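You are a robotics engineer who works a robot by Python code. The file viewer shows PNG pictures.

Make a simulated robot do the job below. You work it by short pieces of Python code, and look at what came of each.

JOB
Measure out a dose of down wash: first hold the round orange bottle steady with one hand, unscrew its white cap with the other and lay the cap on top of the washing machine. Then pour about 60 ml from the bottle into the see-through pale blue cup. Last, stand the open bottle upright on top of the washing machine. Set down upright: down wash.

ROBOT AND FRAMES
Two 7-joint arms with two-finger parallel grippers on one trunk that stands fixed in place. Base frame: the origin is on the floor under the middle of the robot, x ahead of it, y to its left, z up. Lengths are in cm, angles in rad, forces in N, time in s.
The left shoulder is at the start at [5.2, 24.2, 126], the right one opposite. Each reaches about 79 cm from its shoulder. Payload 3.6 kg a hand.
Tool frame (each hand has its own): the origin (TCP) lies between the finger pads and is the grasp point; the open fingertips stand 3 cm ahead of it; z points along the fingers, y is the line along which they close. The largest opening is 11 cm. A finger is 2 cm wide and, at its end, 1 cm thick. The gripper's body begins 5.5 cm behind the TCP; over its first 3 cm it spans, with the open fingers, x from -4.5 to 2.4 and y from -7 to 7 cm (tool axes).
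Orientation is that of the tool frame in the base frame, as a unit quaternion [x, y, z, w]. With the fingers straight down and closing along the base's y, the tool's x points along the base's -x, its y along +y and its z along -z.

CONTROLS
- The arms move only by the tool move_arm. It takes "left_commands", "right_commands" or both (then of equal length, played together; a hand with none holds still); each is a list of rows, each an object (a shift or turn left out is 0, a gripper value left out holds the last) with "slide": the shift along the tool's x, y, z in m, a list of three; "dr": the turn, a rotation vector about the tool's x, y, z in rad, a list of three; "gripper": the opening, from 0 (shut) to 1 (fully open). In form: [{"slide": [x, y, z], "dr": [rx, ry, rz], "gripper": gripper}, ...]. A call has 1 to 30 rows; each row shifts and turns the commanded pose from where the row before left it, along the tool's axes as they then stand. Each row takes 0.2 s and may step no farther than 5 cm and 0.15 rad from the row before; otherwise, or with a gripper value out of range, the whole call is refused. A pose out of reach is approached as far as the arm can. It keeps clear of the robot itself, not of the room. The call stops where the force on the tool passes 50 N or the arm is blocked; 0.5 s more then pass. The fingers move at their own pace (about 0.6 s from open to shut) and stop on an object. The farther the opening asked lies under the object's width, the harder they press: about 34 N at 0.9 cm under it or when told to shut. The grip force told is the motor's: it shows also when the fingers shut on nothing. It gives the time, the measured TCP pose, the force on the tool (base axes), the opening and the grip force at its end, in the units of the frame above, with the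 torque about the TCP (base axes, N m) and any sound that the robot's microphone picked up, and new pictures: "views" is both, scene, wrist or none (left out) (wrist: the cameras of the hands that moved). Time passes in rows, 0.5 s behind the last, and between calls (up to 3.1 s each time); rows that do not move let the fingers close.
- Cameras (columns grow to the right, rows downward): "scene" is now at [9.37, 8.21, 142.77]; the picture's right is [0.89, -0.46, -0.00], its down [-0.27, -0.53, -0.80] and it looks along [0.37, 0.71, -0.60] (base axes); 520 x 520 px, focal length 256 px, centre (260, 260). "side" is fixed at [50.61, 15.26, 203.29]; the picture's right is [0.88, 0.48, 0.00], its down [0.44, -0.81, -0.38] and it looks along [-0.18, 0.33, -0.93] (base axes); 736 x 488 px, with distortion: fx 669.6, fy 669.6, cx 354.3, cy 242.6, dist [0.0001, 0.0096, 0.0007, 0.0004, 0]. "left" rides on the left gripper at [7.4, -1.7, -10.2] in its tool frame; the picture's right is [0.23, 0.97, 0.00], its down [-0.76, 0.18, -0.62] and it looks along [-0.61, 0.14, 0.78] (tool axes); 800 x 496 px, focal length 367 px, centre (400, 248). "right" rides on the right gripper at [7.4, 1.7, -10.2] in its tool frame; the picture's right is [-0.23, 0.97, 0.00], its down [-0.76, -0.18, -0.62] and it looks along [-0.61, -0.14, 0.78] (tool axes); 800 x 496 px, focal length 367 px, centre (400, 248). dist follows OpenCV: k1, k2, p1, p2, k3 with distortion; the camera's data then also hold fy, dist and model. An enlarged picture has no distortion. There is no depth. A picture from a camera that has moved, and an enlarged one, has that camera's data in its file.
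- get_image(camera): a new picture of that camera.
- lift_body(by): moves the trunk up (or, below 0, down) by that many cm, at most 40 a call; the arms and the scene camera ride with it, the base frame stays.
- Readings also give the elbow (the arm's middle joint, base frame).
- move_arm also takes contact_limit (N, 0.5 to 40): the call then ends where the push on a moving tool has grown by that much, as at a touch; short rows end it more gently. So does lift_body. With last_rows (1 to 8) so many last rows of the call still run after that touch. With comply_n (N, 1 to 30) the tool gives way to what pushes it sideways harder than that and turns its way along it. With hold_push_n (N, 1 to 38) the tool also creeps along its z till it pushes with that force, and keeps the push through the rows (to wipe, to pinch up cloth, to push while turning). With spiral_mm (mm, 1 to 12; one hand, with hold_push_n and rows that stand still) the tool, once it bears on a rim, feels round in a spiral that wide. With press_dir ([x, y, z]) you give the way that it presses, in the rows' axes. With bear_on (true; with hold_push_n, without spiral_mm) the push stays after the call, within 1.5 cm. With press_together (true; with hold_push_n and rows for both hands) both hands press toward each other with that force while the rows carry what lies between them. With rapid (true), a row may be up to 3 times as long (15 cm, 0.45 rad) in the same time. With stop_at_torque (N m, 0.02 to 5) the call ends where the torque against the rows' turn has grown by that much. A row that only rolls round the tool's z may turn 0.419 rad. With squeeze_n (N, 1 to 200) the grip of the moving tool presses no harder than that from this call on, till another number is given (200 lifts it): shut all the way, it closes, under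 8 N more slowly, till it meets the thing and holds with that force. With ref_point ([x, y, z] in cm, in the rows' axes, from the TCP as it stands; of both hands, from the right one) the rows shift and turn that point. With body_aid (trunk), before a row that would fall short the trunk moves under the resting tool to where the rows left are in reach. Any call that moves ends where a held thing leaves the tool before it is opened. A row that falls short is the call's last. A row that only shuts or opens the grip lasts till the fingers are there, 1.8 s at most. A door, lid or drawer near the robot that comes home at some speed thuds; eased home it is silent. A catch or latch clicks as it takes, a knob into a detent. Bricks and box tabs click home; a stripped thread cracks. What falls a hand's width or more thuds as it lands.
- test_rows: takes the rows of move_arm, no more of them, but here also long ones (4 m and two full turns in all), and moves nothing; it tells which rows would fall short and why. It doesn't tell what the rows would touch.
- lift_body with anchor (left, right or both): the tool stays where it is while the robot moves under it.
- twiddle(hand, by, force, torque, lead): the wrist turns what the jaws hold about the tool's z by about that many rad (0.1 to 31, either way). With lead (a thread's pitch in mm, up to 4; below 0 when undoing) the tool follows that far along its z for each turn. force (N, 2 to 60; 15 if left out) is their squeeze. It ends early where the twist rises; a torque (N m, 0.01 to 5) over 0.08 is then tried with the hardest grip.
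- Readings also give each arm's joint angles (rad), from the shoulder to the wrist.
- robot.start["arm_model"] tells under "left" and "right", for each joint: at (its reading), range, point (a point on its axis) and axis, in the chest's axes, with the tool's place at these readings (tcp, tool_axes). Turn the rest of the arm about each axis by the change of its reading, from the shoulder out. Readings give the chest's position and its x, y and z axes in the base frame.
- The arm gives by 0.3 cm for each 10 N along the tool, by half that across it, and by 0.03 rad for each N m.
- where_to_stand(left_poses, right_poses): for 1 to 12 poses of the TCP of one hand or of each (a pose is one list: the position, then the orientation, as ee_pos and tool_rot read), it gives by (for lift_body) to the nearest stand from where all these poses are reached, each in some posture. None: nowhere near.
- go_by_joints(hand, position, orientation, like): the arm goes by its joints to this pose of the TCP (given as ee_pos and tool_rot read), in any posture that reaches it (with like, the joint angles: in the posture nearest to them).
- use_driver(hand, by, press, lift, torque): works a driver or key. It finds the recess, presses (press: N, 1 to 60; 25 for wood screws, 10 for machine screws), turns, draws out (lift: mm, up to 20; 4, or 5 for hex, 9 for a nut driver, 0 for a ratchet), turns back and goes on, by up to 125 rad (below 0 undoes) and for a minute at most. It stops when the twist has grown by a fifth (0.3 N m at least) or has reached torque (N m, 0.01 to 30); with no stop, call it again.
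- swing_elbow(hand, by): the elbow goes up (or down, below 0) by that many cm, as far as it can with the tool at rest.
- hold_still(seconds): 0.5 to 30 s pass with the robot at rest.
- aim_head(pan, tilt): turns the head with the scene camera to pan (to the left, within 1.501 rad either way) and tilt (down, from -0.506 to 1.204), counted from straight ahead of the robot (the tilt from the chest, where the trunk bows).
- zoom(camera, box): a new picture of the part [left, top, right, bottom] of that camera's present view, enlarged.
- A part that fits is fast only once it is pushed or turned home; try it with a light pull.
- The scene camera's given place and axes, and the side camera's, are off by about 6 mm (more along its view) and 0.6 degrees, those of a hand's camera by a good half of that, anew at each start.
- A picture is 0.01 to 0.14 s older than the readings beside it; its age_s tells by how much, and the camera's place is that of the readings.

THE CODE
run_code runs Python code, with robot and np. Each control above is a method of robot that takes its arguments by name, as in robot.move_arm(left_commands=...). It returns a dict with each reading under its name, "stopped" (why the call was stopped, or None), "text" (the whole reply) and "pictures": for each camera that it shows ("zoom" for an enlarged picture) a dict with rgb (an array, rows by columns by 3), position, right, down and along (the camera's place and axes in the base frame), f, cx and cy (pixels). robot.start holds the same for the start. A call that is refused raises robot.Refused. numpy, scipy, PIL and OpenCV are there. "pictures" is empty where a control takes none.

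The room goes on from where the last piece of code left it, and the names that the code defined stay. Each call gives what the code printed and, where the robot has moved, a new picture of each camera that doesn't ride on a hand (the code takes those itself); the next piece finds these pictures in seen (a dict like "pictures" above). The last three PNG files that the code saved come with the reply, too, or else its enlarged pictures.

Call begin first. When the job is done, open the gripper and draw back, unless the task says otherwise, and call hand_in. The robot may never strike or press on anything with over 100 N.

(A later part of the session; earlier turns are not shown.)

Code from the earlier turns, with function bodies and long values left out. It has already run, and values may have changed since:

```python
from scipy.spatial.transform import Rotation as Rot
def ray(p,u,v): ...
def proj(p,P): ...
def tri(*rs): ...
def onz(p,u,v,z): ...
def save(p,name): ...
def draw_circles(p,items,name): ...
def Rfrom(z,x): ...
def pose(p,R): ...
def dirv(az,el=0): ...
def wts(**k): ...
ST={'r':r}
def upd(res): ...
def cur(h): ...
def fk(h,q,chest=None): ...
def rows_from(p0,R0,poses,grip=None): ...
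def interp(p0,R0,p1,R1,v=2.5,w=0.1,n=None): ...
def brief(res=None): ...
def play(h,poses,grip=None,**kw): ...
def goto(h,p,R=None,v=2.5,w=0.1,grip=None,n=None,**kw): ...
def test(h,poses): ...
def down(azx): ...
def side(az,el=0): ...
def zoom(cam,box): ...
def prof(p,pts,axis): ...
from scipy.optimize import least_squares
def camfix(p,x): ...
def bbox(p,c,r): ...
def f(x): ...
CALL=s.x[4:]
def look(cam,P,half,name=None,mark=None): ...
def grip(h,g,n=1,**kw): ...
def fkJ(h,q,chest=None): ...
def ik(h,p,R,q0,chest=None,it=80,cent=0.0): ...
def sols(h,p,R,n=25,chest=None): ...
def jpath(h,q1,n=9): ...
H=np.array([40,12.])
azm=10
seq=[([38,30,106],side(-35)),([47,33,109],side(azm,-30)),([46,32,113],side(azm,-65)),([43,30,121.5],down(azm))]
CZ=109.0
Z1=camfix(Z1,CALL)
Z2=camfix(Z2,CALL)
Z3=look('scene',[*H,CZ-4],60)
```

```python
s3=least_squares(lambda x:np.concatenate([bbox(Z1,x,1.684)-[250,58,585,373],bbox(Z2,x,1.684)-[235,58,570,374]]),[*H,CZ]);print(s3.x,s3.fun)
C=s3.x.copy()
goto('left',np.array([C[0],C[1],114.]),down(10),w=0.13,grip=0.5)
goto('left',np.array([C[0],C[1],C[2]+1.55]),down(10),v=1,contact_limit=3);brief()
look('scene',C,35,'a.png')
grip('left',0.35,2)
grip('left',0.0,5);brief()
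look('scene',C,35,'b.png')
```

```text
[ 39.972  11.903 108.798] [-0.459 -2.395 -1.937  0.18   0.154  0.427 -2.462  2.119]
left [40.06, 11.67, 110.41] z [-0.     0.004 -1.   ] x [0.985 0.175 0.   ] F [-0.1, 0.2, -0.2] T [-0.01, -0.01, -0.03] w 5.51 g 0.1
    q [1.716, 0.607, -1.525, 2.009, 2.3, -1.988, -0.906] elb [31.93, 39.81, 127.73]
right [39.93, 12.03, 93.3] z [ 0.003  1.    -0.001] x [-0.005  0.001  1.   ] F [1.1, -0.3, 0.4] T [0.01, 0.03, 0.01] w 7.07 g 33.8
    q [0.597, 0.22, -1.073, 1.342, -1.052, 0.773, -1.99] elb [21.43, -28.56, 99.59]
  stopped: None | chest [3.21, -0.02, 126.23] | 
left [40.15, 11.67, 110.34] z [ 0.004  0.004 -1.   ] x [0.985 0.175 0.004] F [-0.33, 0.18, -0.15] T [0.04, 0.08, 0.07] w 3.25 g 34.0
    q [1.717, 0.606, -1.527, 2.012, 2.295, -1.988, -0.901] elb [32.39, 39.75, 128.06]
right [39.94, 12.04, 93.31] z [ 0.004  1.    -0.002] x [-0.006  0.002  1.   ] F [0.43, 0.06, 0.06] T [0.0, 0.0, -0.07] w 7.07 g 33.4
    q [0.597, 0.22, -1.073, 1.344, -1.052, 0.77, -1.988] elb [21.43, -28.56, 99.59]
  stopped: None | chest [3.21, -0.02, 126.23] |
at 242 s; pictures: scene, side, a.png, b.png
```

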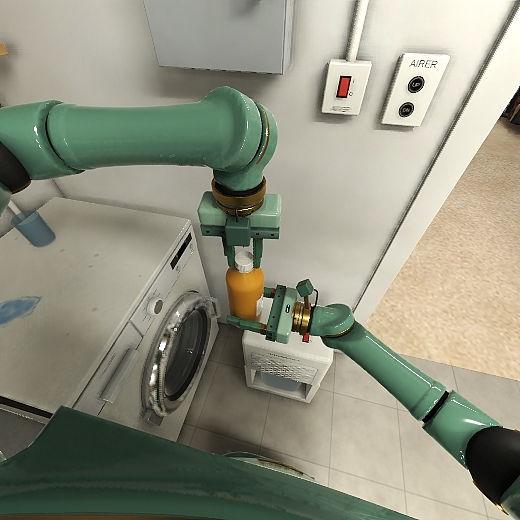

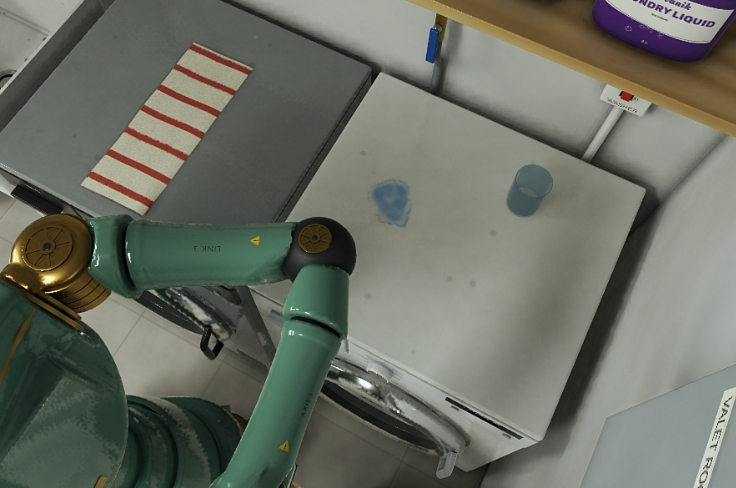

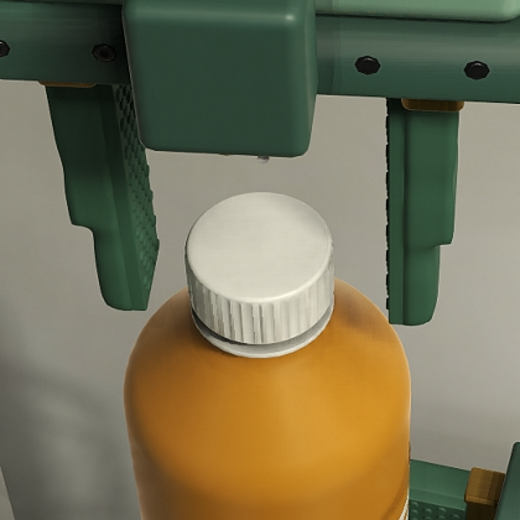

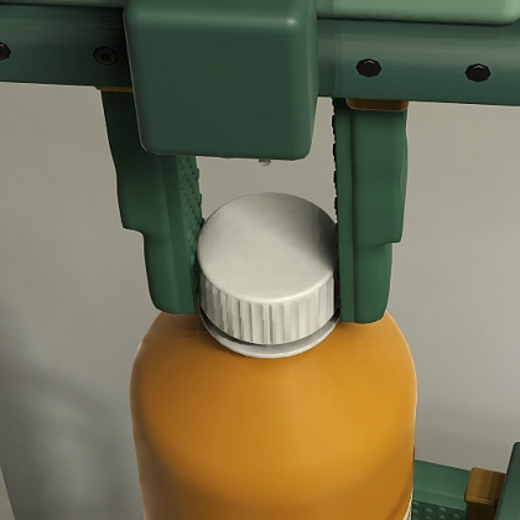

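```python
def rel(h,dp=(0,0,0),rvb=(0,0,0),n=2,**kw):
    # relative move in base axes (cm, rad about the TCP), split in n rows
    p0,R0=cur(h)
    poses=[(p0+np.array(dp,float)*k/n,Rot.from_rotvec(np.array(rvb,float)*k/n).as_matrix()@R0) for k in range(1,n+1)]
    return upd(robot.move_arm(**{h+'_commands':rows_from(p0,R0,poses)},**kw))
def ft():
    q=ST['r'];print(q['left_ee_pos'],'az %.1f'%np.degrees(np.arctan2(cur('left')[1][1,0],cur('left')[1][0,0])),'LF',q.get('left_mean force',q['left_ft_force']),'LT',q['left_torque'],'RT',q['right_torque'],'w',q['left_width'],'q7',q['left_joint angles'][6],q['stopped'],[l for l in q['text'].split('\n') if 'sound' in l or 'heard' in l])
rel('left',(-0.12,0.2,0));ft()
for i in range(5):
    rel('left',(0,0,0.005),(0,0,0.1),n=3);ft()
look('scene',C,35,'a.png')
look('scene',C-[0,0,8],70,'b.png')
```

```text
[40.08, 11.97, 110.44] az 10.2 LF [1.3, -1.1, -0.2] LT [-0.04, -0.04, 0.03] RT [-0.23, -0.13, -0.07] w 3.25 q7 -0.899 None []
[39.81, 11.95, 110.42] az 15.2 LF [2.4, -0.5, -0.3] LT [0.0, -0.16, -0.38] RT [-0.22, -0.26, 0.38] w 3.25 q7 -0.82 None []
[39.76, 12.0, 110.4] az 21.1 LF [2.6, -1.4, 0.3] LT [0.03, -0.21, -0.29] RT [-0.23, -0.35, 0.34] w 3.25 q7 -0.728 None []
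[39.89, 11.8, 110.33] az 26.9 LF [2.1, -1.9, 0.8] LT [-0.14, -0.15, -0.21] RT [-0.11, -0.2, 0.23] w 3.25 q7 -0.641 None []
[39.96, 11.88, 110.24] az 32.8 LF [1.9, 0.0, -0.3] LT [-0.06, -0.26, -0.12] RT [-0.07, -0.12, 0.12] w 3.25 q7 -0.555 None []
[39.98, 11.81, 110.32] az 38.8 LF [3.3, -1.7, -0.2] LT [-0.12, -0.25, -0.04] RT [-0.04, -0.21, 0.04] w 3.25 q7 -0.456 None []
at 247 s; pictures: scene, side, a.png, b.png
```

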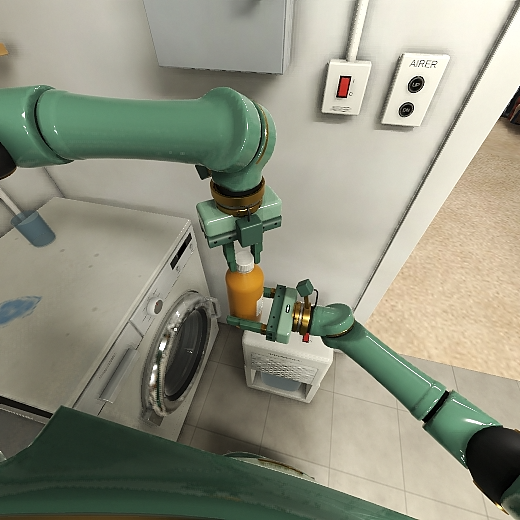

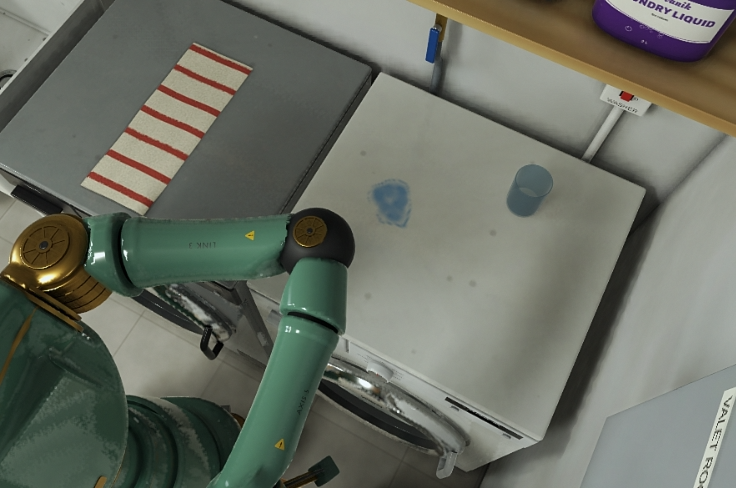

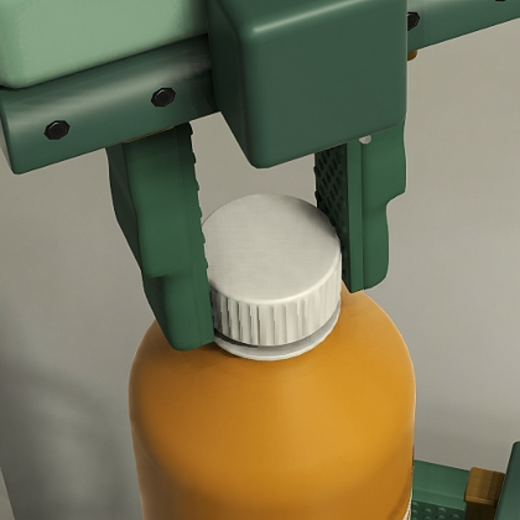

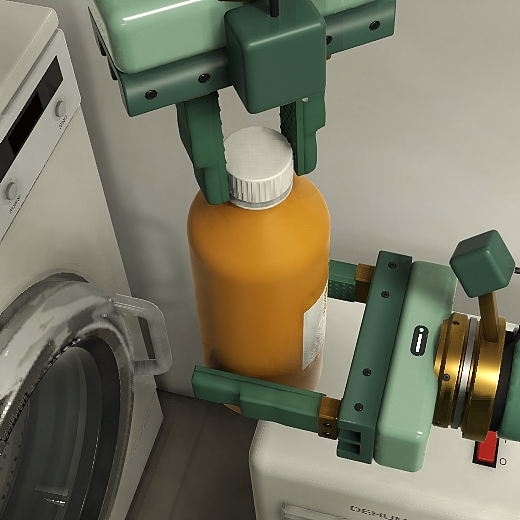

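```python
rel('left',(0.1,-0.03,0));ft()
res=upd(robot.twiddle(hand='left',by=-3.0,force=15,lead=-3));print(res['text'])
look('scene',C,35,'a.png')
look('scene',C-[0,0,8],70,'b.png')
```

```text
[40.13, 11.81, 110.38] az 38.9 LF [0.6, -0.1, -0.3] LT [-0.16, -0.11, 0.0] RT [-0.02, 0.04, 0.01] w 3.25 q7 -0.461 None []
clock: 257.2
left_ee_pos: [39.9, 11.69, 110.56]
left_tool_rot: [-0.265, 0.964, 0.006, 0.001]
left_ft_force: [-0.3, 0.3, 1.0]
left_mean force: [-0.03, 0.15, -0.27]
left_torque: [0.02, 0.0, 0.05]
left_width: 5.06
left_grip_force: 0.0
left_joint angles: [2.304, 0.445, -2.206, 2.012, 2.367, -1.283, 2.164]
left_elbow: [29.31, 35.63, 142.42]
right_ee_pos: [39.96, 11.95, 93.29]
right_tool_rot: [0.501, 0.502, 0.5, -0.497]
right_ft_force: [-0.1, -0.5, -0.1]
right_mean force: [-0.15, -0.08, -0.17]
right_torque: [-0.01, 0.0, 0.01]
right_width: 7.07
right_grip_force: 33.3
right_joint angles: [0.6, 0.222, -1.077, 1.344, -1.054, 0.771, -1.983]
right_elbow: [21.5, -28.55, 99.46]
trunk travel left (down, up): [-37.5, 38.8]
chest position: [3.21, -0.02, 126.23]
chest axes: [[0.996, 0.0, -0.0891], [0.0, 1.0, -0.0001], [0.0891, 0.0001, 0.996]]
head pan, tilt: [0.251, 0.848]
fingers rolled: -3.002
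strokes: 2
at 257 s; pictures: scene, side, a.png, b.png
```

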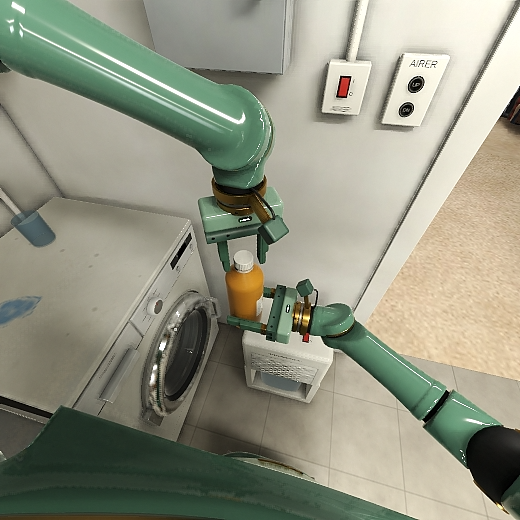

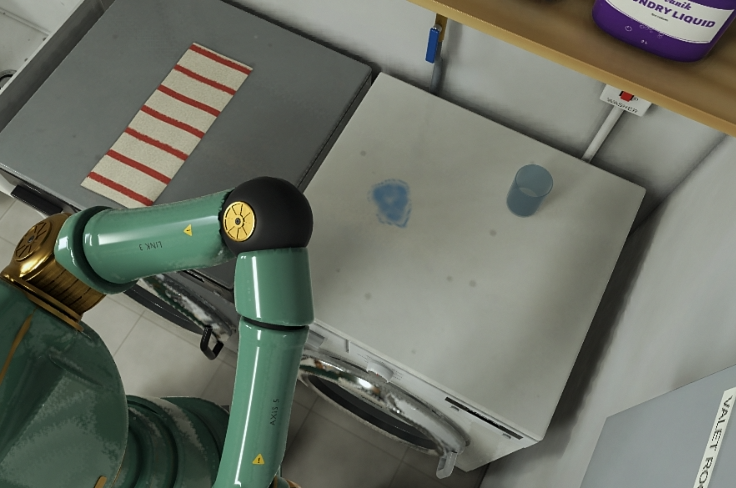

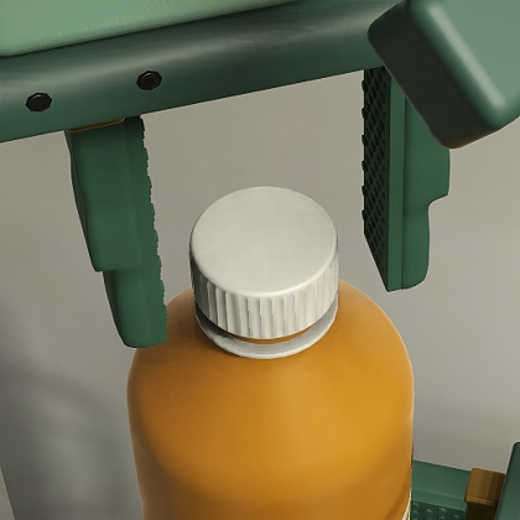

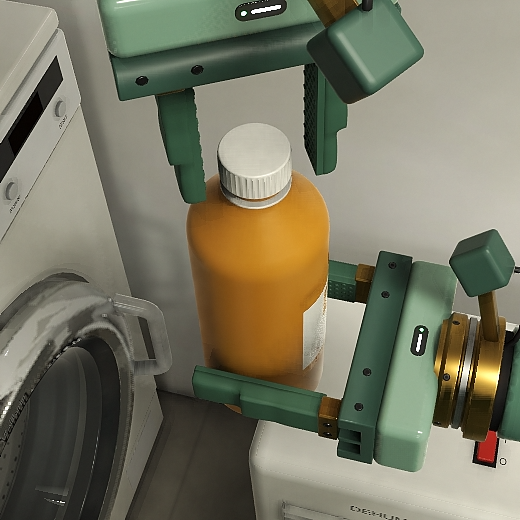

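```python
zt=C[2]+1.55+0.2
goto('left',np.array([C[0],C[1],zt]),down(120),w=0.13)
goto('left',np.array([C[0],C[1],zt]),down(20),w=0.13);ft()
res=upd(robot.twiddle(hand='left',by=-6.3,force=15,lead=-3));print(res['text'].split('head pan')[-1]);ft()
look('scene',C,35,'a.png')
look('scene',C-[0,0,8],70,'b.png')
```

```text
[40.06, 11.83, 110.63] az 19.7 LF [-0.4, -0.7, 0.5] LT [0.04, -0.02, 0.01] RT [-0.04, -0.02, 0.01] w 5.06 q7 -0.759 None []
, tilt: [0.251, 0.848]
fingers rolled: -4.189
strokes: 2
stopped: it has come off its thread and is still held
[40.13, 11.89, 111.35] az -100.2 LF [0.3, 0.6, -0.9] LT [0.02, 0.0, 0.01] RT [0.02, 0.01, -0.02] w 3.29 q7 2.819 it has come off its thread and is still held []
at 275 s; pictures: scene, side, a.png, b.png
```

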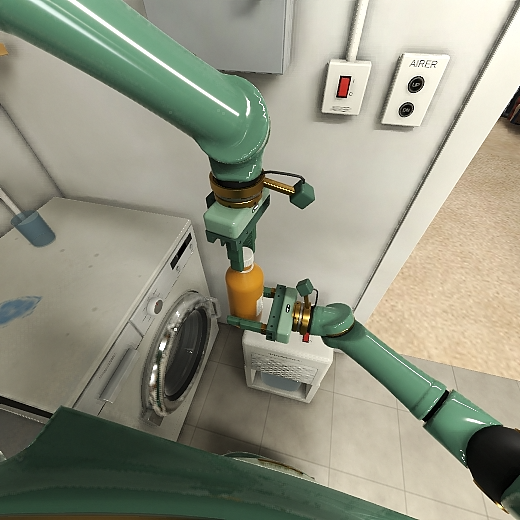

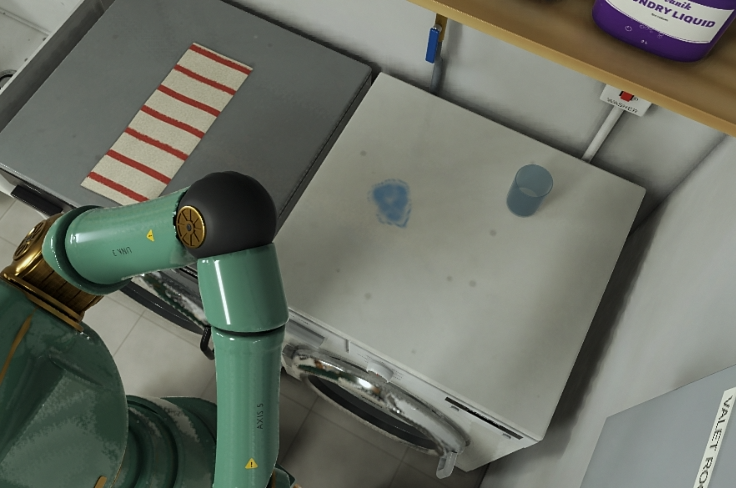

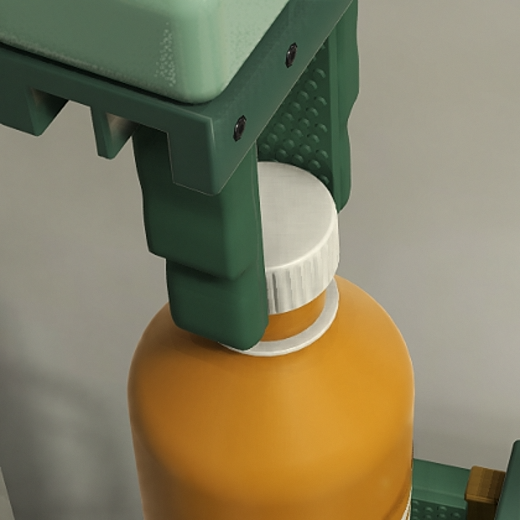

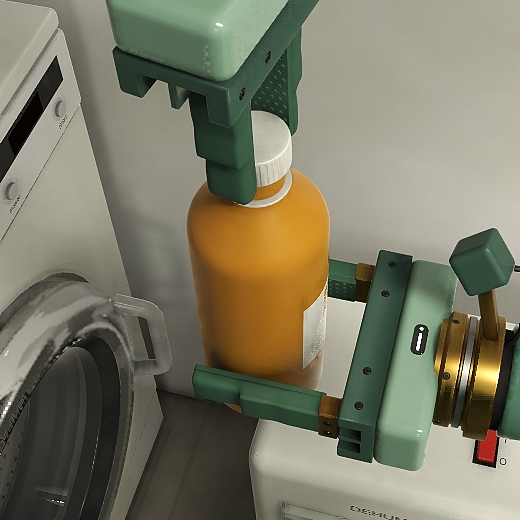

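```python
rel('left',(0,0,1.2),n=8,contact_limit=4);ft()
rel('left',(0,0,3.5),n=8);ft()
brief()
ZN=look('scene',C,35,'a.png')
ZLn=look('left',C+[0,0,0],200,'b.png')
```

```text
[40.04, 11.86, 112.5] az -100.2 LF [-0.5, -0.4, 0.7] LT [-0.01, 0.0, 0.03] RT [0.0, 0.01, 0.0] w 3.26 q7 2.812 None []
[40.1, 11.86, 116.05] az -100.3 LF [-0.2, -0.1, 0.0] LT [-0.01, 0.02, -0.02] RT [-0.01, 0.03, -0.01] w 3.26 q7 2.796 None []
left [40.1, 11.86, 116.05] z [ 0.     0.003 -1.   ] x [-0.179 -0.984 -0.003] F [-0.2, -0.1, 0.0] T [-0.01, 0.02, -0.02] w 3.26 g 32.7
    q [2.553, 0.36, -2.346, 1.972, 2.635, -1.222, 2.796] elb [25.52, 33.2, 148.14]
right [40.03, 11.92, 93.36] z [ 0.002  1.    -0.006] x [-0.004  0.006  1.   ] F [-0.1, -0.4, 0.7] T [-0.01, 0.03, -0.01] w 7.07 g 33.5
    q [0.602, 0.222, -1.077, 1.342, -1.054, 0.773, -1.983] elb [21.5, -28.55, 99.46]
  stopped: None | chest [3.21, -0.02, 126.23] |
at 279 s; pictures: scene, side, a.png, b.png
```

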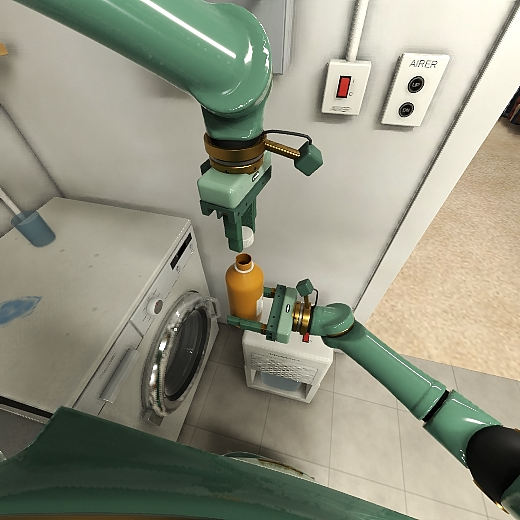

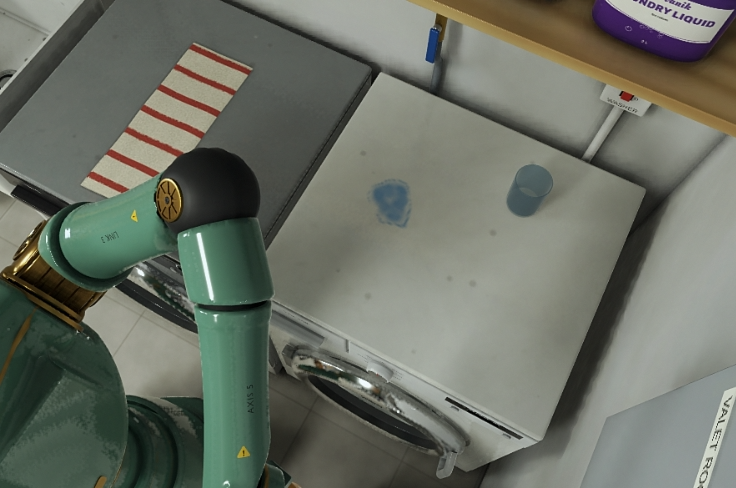

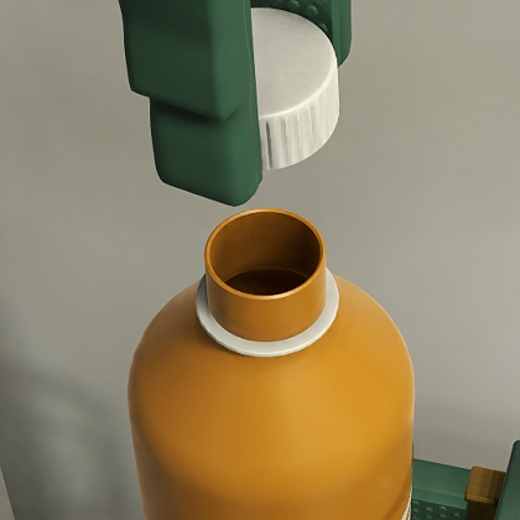

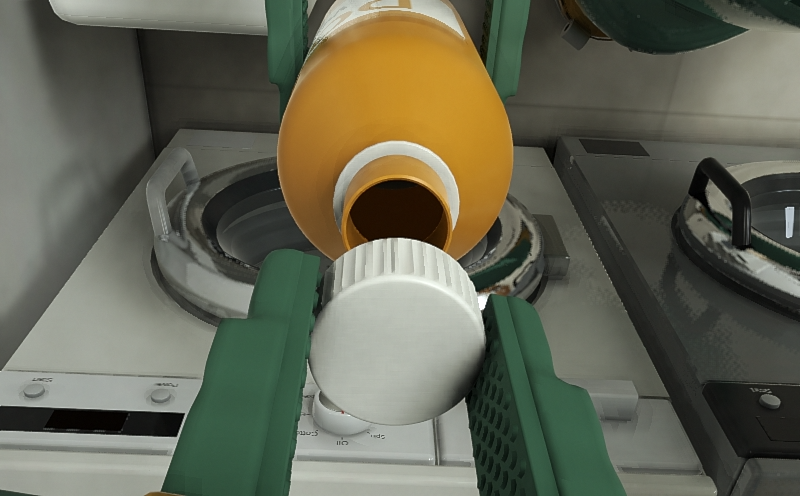

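```python
CP=np.array([47,51.])
seq=[([41,22,117],down(200)),([44,40,110],down(160)),([*CP,93],down(150)),([*CP,88.3],down(150))]
t=test('left',seq);print(t)
if t.startswith('every'):
    for p,R in seq[:3]:
        res=goto('left',np.array(p,float),R,v=2.2,w=0.1);print(ST['r']['left_joint angles'],ST['r']['left_elbow'],ST['r']['left_width'])
        if res['stopped']:break
upd(robot.aim_head(pan=0.95,tilt=0.7))
brief()
look('scene',[*CP,88],40,'a.png');look('right',[*CP,88],70,'b.png')
```

```text
every row is in reach
[2.37, 0.813, -2.105, 2.016, 2.503, -1.672, 1.897] [23.58, 45.16, 139.89] 3.26
[2.094, 1.213, -2.014, 1.803, 2.279, -1.822, 0.773] [17.99, 52.42, 130.48] 3.26
[1.646, 1.134, -2.019, 1.288, 2.07, -1.326, -0.024] [20.82, 51.34, 124.13] 3.26
left [47.17, 51.11, 93.07] z [ 0.001  0.004 -1.   ] x [-0.865  0.502  0.001] F [0.3, -0.2, -0.7] T [-0.04, -0.02, 0.0] w 3.26 g 32.9
    q [1.648, 1.136, -2.019, 1.29, 2.07, -1.328, -0.024] elb [20.71, 51.27, 124.56]
right [40.03, 11.93, 93.35] z [ 0.002  1.    -0.006] x [-0.004  0.006  1.   ] F [0.0, 0.6, 0.7] T [0.0, -0.04, 0.03] w 7.07 g 33.3
    q [0.606, 0.227, -1.08, 1.356, -1.058, 0.763, -1.969] elb [21.72, -28.82, 99.38]
  stopped: None | chest [3.26, 0.05, 125.78] |
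at 290 s; pictures: scene, side, a.png, b.png
```

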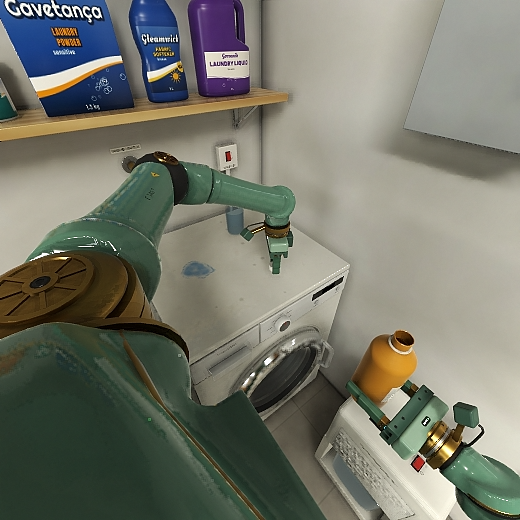

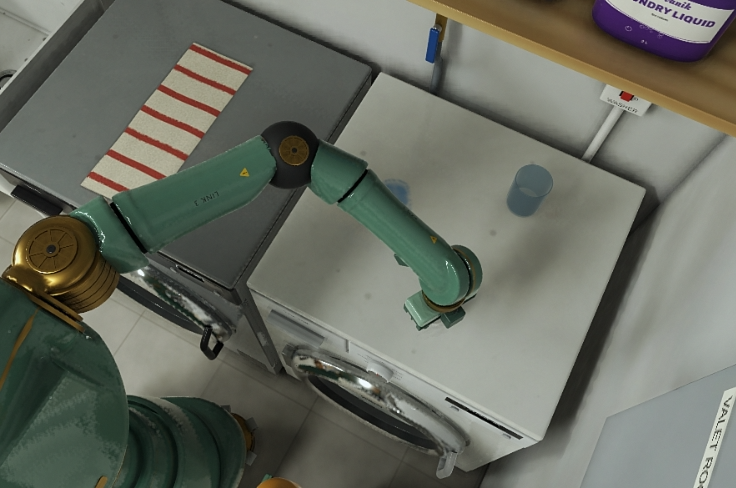

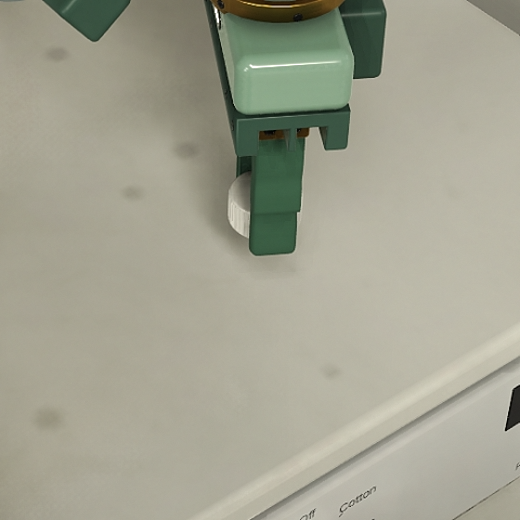

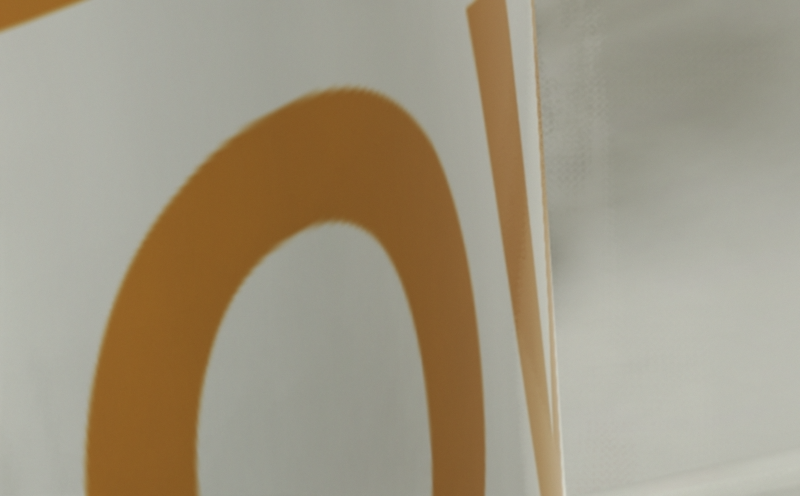

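```python
goto('left',np.array([*CP,89.6]),down(150),v=1.2,contact_limit=3);ft()
res=rel('left',(0,0,-2.4),n=24,contact_limit=2.5);ft()
upd(robot.hold_still(seconds=1));ft()
look('scene',[*CP,87],30,'a.png');look('left',[*CP,86],150,'b.png')
```

```text
[46.96, 50.79, 89.49] az 149.9 LF [0.1, -0.2, -0.8] LT [-0.02, 0.0, 0.02] RT [-0.02, -0.03, 0.01] w 3.26 q7 -0.08 None []
[46.9, 50.93, 88.16] az 149.9 LF [-0.1, 0.4, 0.2] LT [0.02, 0.05, 0.0] RT [0.02, 0.02, -0.01] w 3.26 q7 -0.112 stopped in row 18 (left hand): the force on the tool changed by as much as was asked; the commanded pose now lies on the row's line, as far along as the tool got []
[46.89, 50.88, 88.13] az 149.9 LF [0.17, 0.44, 1.11] LT [0.02, -0.01, 0.02] RT [0.0, 0.01, 0.02] w 3.26 q7 -0.11 None []
at 297 s; pictures: scene, side, a.png, b.png
```

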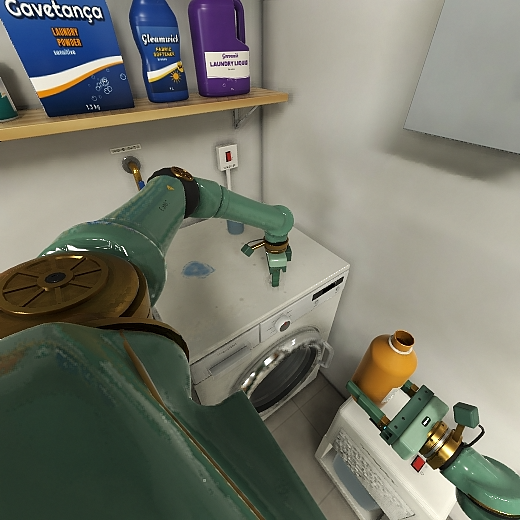

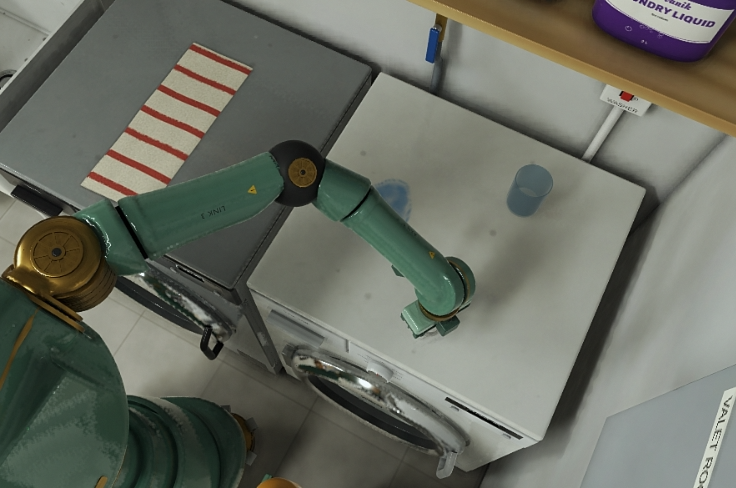

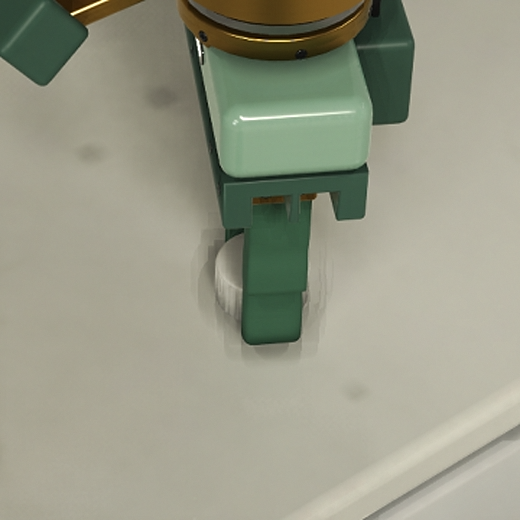

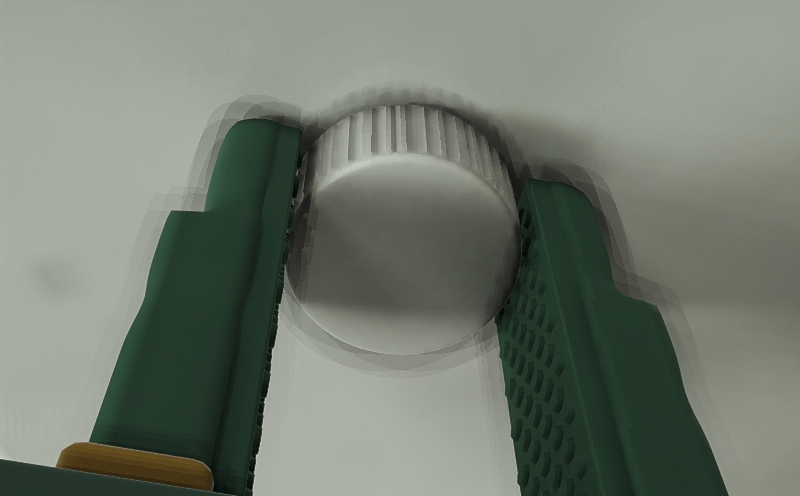

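```python
TZ=85.1
rel('left',(0,0,0.08))
grip('left',0.36,3);grip('left',0.6,2)
goto('left',np.array([*CP,97.]),down(150),v=1.5)
look('scene',[*CP,87],30,'a.png')
CUP=np.array([52,81.])
seq=[([42,60,103],down(200)),([38,62,103],down(235))]
print(test('left',seq))
for p,R in seq: goto('left',np.array(p,float),R,v=2.5,w=0.12,grip=1.0)
upd(robot.hold_still(seconds=0.6));brief()
PL=robot.get_image(camera='left')['pictures']['left'];save(PL,'b.png')
ZC1=look('left',[*CUP,90],110,'c.png')
```

```text
every row is in reach
OFF by 0.45 0.005
left [37.56, 62.06, 102.9] z [ 0.002  0.001 -1.   ] x [-0.577 -0.817 -0.002] F [0.02, 0.33, 0.23] T [-0.03, 0.04, -0.03] w 10.98 g 0.0
    q [1.871, 1.52, -1.915, 1.388, 2.135, -1.73, 1.353] elb [9.69, 54.97, 125.6]
right [40.03, 11.93, 93.35] z [ 0.     1.    -0.004] x [-0.004  0.004  1.   ] F [0.21, -0.27, 0.12] T [-0.02, -0.02, 0.03] w 7.07 g 33.4
    q [0.606, 0.227, -1.079, 1.356, -1.059, 0.764, -1.967] elb [21.62, -28.82, 99.4]
  stopped: None | chest [3.25, 0.06, 125.79] |
at 307 s; pictures: scene, side, a.png, b.png, c.png
```

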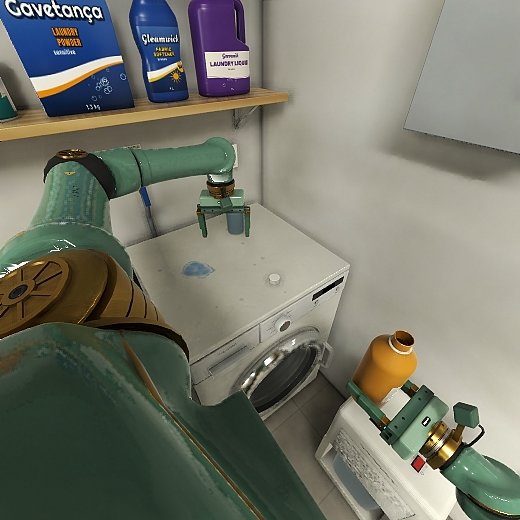

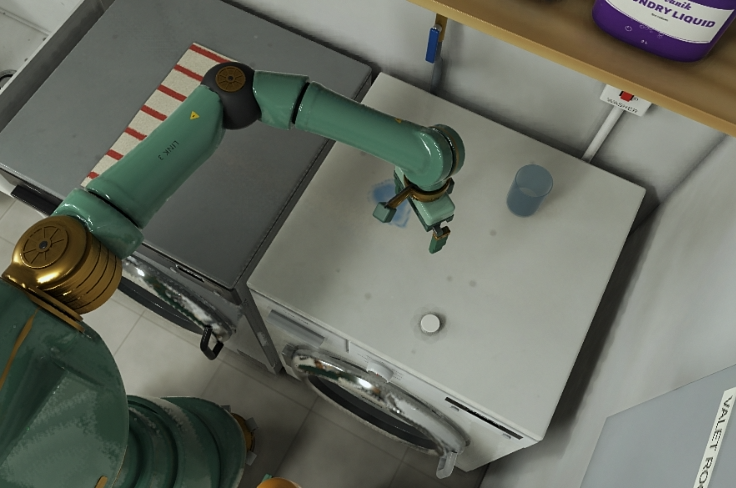

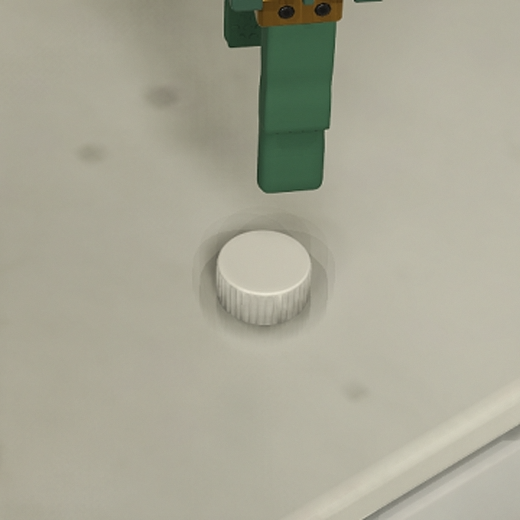

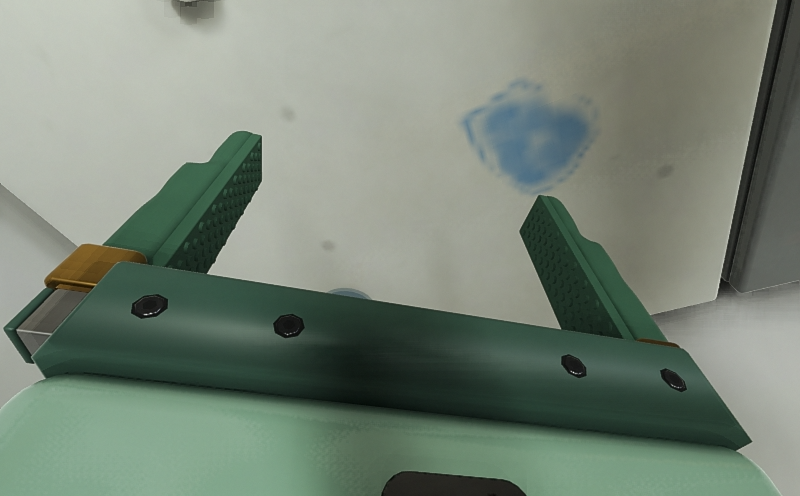

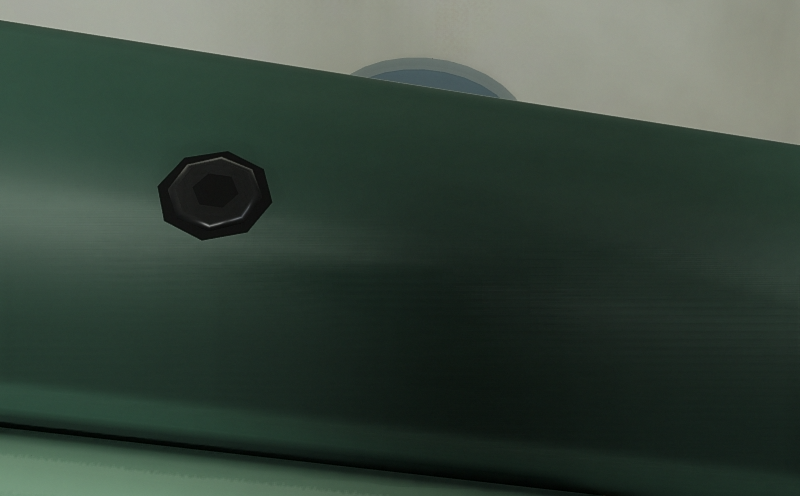

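```python
def pourR(az,th):
    return side(az)@Rot.from_rotvec([0,0,np.radians(th)]).as_matrix()
def chest_at(dz): return (np.array(ST['r']['chest position'])+[0,0,dz],np.array(ST['r']['chest axes']).T)
for azp in (70,85):
  h=dirv(azp-90)
  T=np.array([*CUP,97.5])-10.5*h
  print(azp,T,wts(left_poses=[pose(T,pourR(azp,85)),pose(T+[0,0,4],pourR(azp,0))]))
  for dz in (0,-10):
    q=np.array([0.925,1.115,-1.628,2.217,-1.274,-0.574,-0.658]);ch=chest_at(dz)
    path=[([40,12,104+dz],side(-50)),([42,35,104],side(-15)),([42,55,104],side(20)),([40,70,104],side(50)),(T+[0,0,4],side(azp)),(T+[0,0,2],pourR(azp,45)),(T,pourR(azp,90))]
    for i in range(len(path)-1):
        for p,R in interp(np.array(path[i][0],float),path[i][1],path[i+1][0],path[i+1][1],n=6):
            q,e,pts=ik('left',p,R,q,ch,it=30,cent=0.3)
        if i>=2: print('   ',dz,q,round(e,4),'elb',pts[3])
```

```text
70 [42.133 84.591 97.5  ] -30.0
    0 [ 0.259  1.594 -0.945  1.691 -0.097 -1.4   -0.317] 0.0 elb [  7.15   55.449 124.301]
    0 [ 0.563  1.134 -0.716  0.793 -0.322 -0.948 -0.741] 0.0 elb [ 13.942  51.666 113.345]
    0 [ 0.625  1.086 -0.818  0.686 -0.369 -0.923 -1.442] 0.0 elb [ 15.262  50.817 112.516]
    0 [ 0.738  1.033 -1.065  0.538 -0.348 -0.902 -2.089] 0.0 elb [ 17.265  49.697 111.995]
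    -10 [ 0.541  1.816 -1.06   1.874  0.044 -1.303 -0.486] 0.0001 elb [  4.254  55.088 120.854]
    -10 [ 0.558  1.377 -0.704  1.102 -0.001 -1.055 -0.926] 0.0 elb [ 10.714  54.458 109.633]
    -10 [ 0.62   1.354 -0.821  1.059 -0.027 -1.053 -1.64 ] 0.0 elb [ 11.346  54.214 109.051]
    -10 [ 0.788  1.342 -1.099  1.008 -0.015 -1.062 -2.311] 0.0001 elb [ 12.382  53.997 109.117]
85 [41.54  81.915 97.5  ] -20.0
    0 [ 0.259  1.594 -0.945  1.691 -0.097 -1.4   -0.317] 0.0 elb [  7.15   55.449 124.301]
    0 [ 0.63   1.037 -0.659  0.82  -0.109 -1.322 -0.823] 0.0 elb [ 16.101  50.164 111.894]
    0 [ 0.682  1.    -0.761  0.718 -0.121 -1.288 -1.543] 0.0001 elb [ 17.284  49.369 111.414]
    0 [ 0.802  0.968 -1.062  0.581 -0.013 -1.257 -2.208] 0.0 elb [ 19.175  48.464 111.578]
    -10 [ 0.541  1.816 -1.06   1.874  0.044 -1.303 -0.486] 0.0001 elb [  4.254  55.088 120.854]
    -10 [ 0.656  1.256 -0.664  1.122  0.155 -1.474 -0.954] 0.0 elb [ 13.215  53.316 107.272]
    -10 [ 0.713  1.248 -0.799  1.08   0.169 -1.468 -1.665] 0.0 elb [ 13.768  53.128 107.17 ]
    -10 [ 0.882  1.253 -1.115  1.03   0.247 -1.469 -2.328] 0.0001 elb [ 14.794  53.023 107.953]
at 307 s; pictures: scene, side
```

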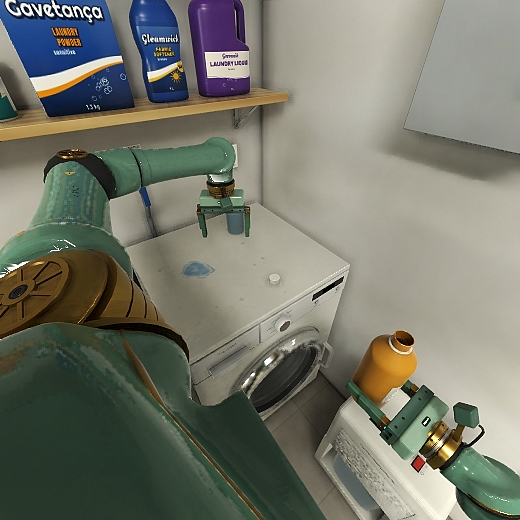

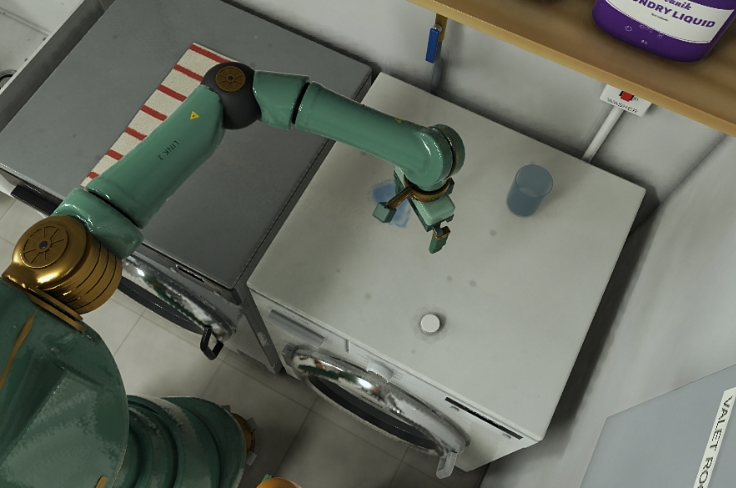

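```python
goto('left',np.array([40,48,112.]),down(150),v=2.5,w=0.12)
goto('left',np.array([42,46,113.]),down(60),v=2.5,w=0.12);brief()
tp=np.array([46,52,113.]);tR=side(15)
q,e,pts=ik('left',tp,tR,[0.5,1.6,-1.2,2.0,-0.8,-1.0,-0.2],it=60);print(q,e)
jpath('left',q,9)
```

```text
left [41.89, 45.97, 112.97] z [-0.004  0.007 -1.   ] x [0.494 0.87  0.004] F [-0.3, 0.3, 0.3] T [-0.02, -0.02, -0.03] w 10.98 g 0.0
    q [1.803, 1.358, -1.55, 1.742, 2.367, -2.145, -0.955] elb [14.39, 54.09, 127.54]
right [40.03, 11.93, 93.35] z [ 0.     1.    -0.004] x [-0.004  0.004  1.   ] F [0.5, 0.4, -0.3] T [-0.01, 0.0, 0.01] w 7.07 g 33.4
    q [0.6, 0.22, -1.075, 1.34, -1.058, 0.775, -1.984] elb [21.82, -28.62, 99.9]
  stopped: None | chest [3.26, 0.01, 126.19] | 
[ 0.596  1.741 -1.096  2.114 -0.448 -1.047 -0.521] 5.753967487255219e-06
  tcp [ 41.907  46.062 113.028] z [-0.002  0.006 -1.   ] wr [ 41.938  45.954 132.026] elb [ 14.524  54.035 127.458]
  tcp [ 42.577  50.523 109.757] z [ 0.087  0.216 -0.973] wr [ 40.918  46.426 128.235] elb [ 13.184  54.454 126.215]
  tcp [ 43.002  54.867 107.978] z [ 0.184  0.423 -0.887] wr [ 39.505  46.832 124.835] elb [ 11.687  54.803 125.407]
  tcp [ 43.391  58.524 107.7  ] z [ 0.294  0.599 -0.745] wr [ 37.791  47.157 121.855] elb [ 10.138  55.081 125.05 ]
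  tcp [ 43.924  60.906 108.667] z [ 0.424  0.712 -0.56 ] wr [ 35.866  47.385 119.306] elb [  8.64   55.286 125.138]
  tcp [ 44.665  61.531 110.359] z [ 0.571  0.739 -0.359] wr [ 33.818  47.502 117.178] elb [  7.296  55.416 125.643]
  tcp [ 45.496  60.147 112.086] z [ 0.725  0.666 -0.177] wr [ 31.723  47.499 115.446] elb [  6.197  55.47  126.516]
  tcp [ 46.096  56.829 113.145] z [ 0.866  0.499 -0.049] wr [ 29.649  47.363 114.072] elb [  5.423  55.445 127.689]
  tcp [ 46.  52. 113.] z [ 0.966  0.259 -0.   ] wr [ 27.647  47.088 113.004] elb [  5.037  55.341 129.078]
at 315 s; pictures: scene, side
```

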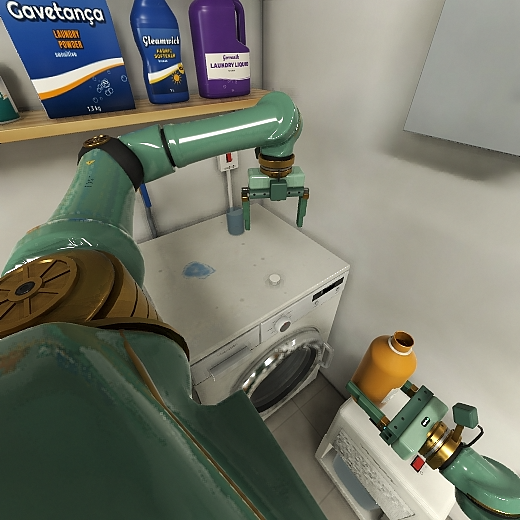

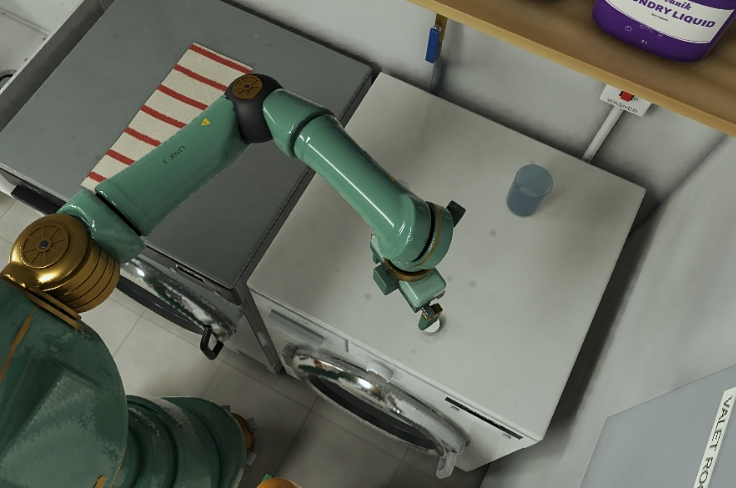

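```python
upd(robot.go_by_joints(hand='left',position=[float(a) for a in tp],orientation=pose(tp,tR)[3:],like=[float(a) for a in q]));brief()
v1=([*(CUP-16*dirv(75)[:2]),98],side(75));v2=([*(CUP-16*dirv(15)[:2]),98],side(15))
seq=[([44,60,104],side(50)),v1,([38,70,100],side(40)),v2]
t=test('left',seq);print(t)
CV=[]
if t.startswith('every'):
    for i,(p,R) in enumerate(seq):
        goto('left',np.array(p,float),R,v=2.5,w=0.1);print(ST['r']['left_joint angles'],ST['r']['left_elbow'])
        if i in (1,3):
            upd(robot.hold_still(seconds=0.6))
            CV.append(camfix(look('left',[*CUP,90],150,'ab'[i//2]+'.png'),CALL))
```

```text
left [46.11, 51.91, 113.05] z [ 0.965  0.263 -0.   ] x [-0.     0.003  1.   ] F [0.7, -0.1, -0.6] T [0.02, 0.03, 0.01] w 10.98 g 0.0
    q [0.648, 1.737, -1.14, 2.117, -0.44, -1.044, -0.538] elb [5.03, 55.35, 129.05]
right [40.03, 11.93, 93.35] z [-0.001  1.    -0.005] x [-0.005  0.005  1.   ] F [-0.3, -0.3, -0.3] T [-0.01, 0.04, 0.0] w 7.07 g 33.4
    q [0.6, 0.22, -1.077, 1.34, -1.056, 0.773, -1.984] elb [21.82, -28.62, 99.9]
  stopped: None | chest [3.28, 0.01, 126.19] | 
every row is in reach
[0.604, 1.428, -1.176, 1.857, 0.049, -1.686, -0.471] [9.52, 54.56, 120.66]
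[0.703, 1.002, -1.031, 1.248, 0.173, -1.82, -0.565] [17.27, 49.09, 111.19]
[0.379, 1.581, -1.25, 1.599, -0.393, -1.33, -0.059] [6.95, 55.46, 124.06]
[0.321, 1.431, -1.312, 0.904, -1.265, -1.223, 0.805] [7.35, 54.59, 119.0]
at 328 s; pictures: scene, side, a.png, b.png
```

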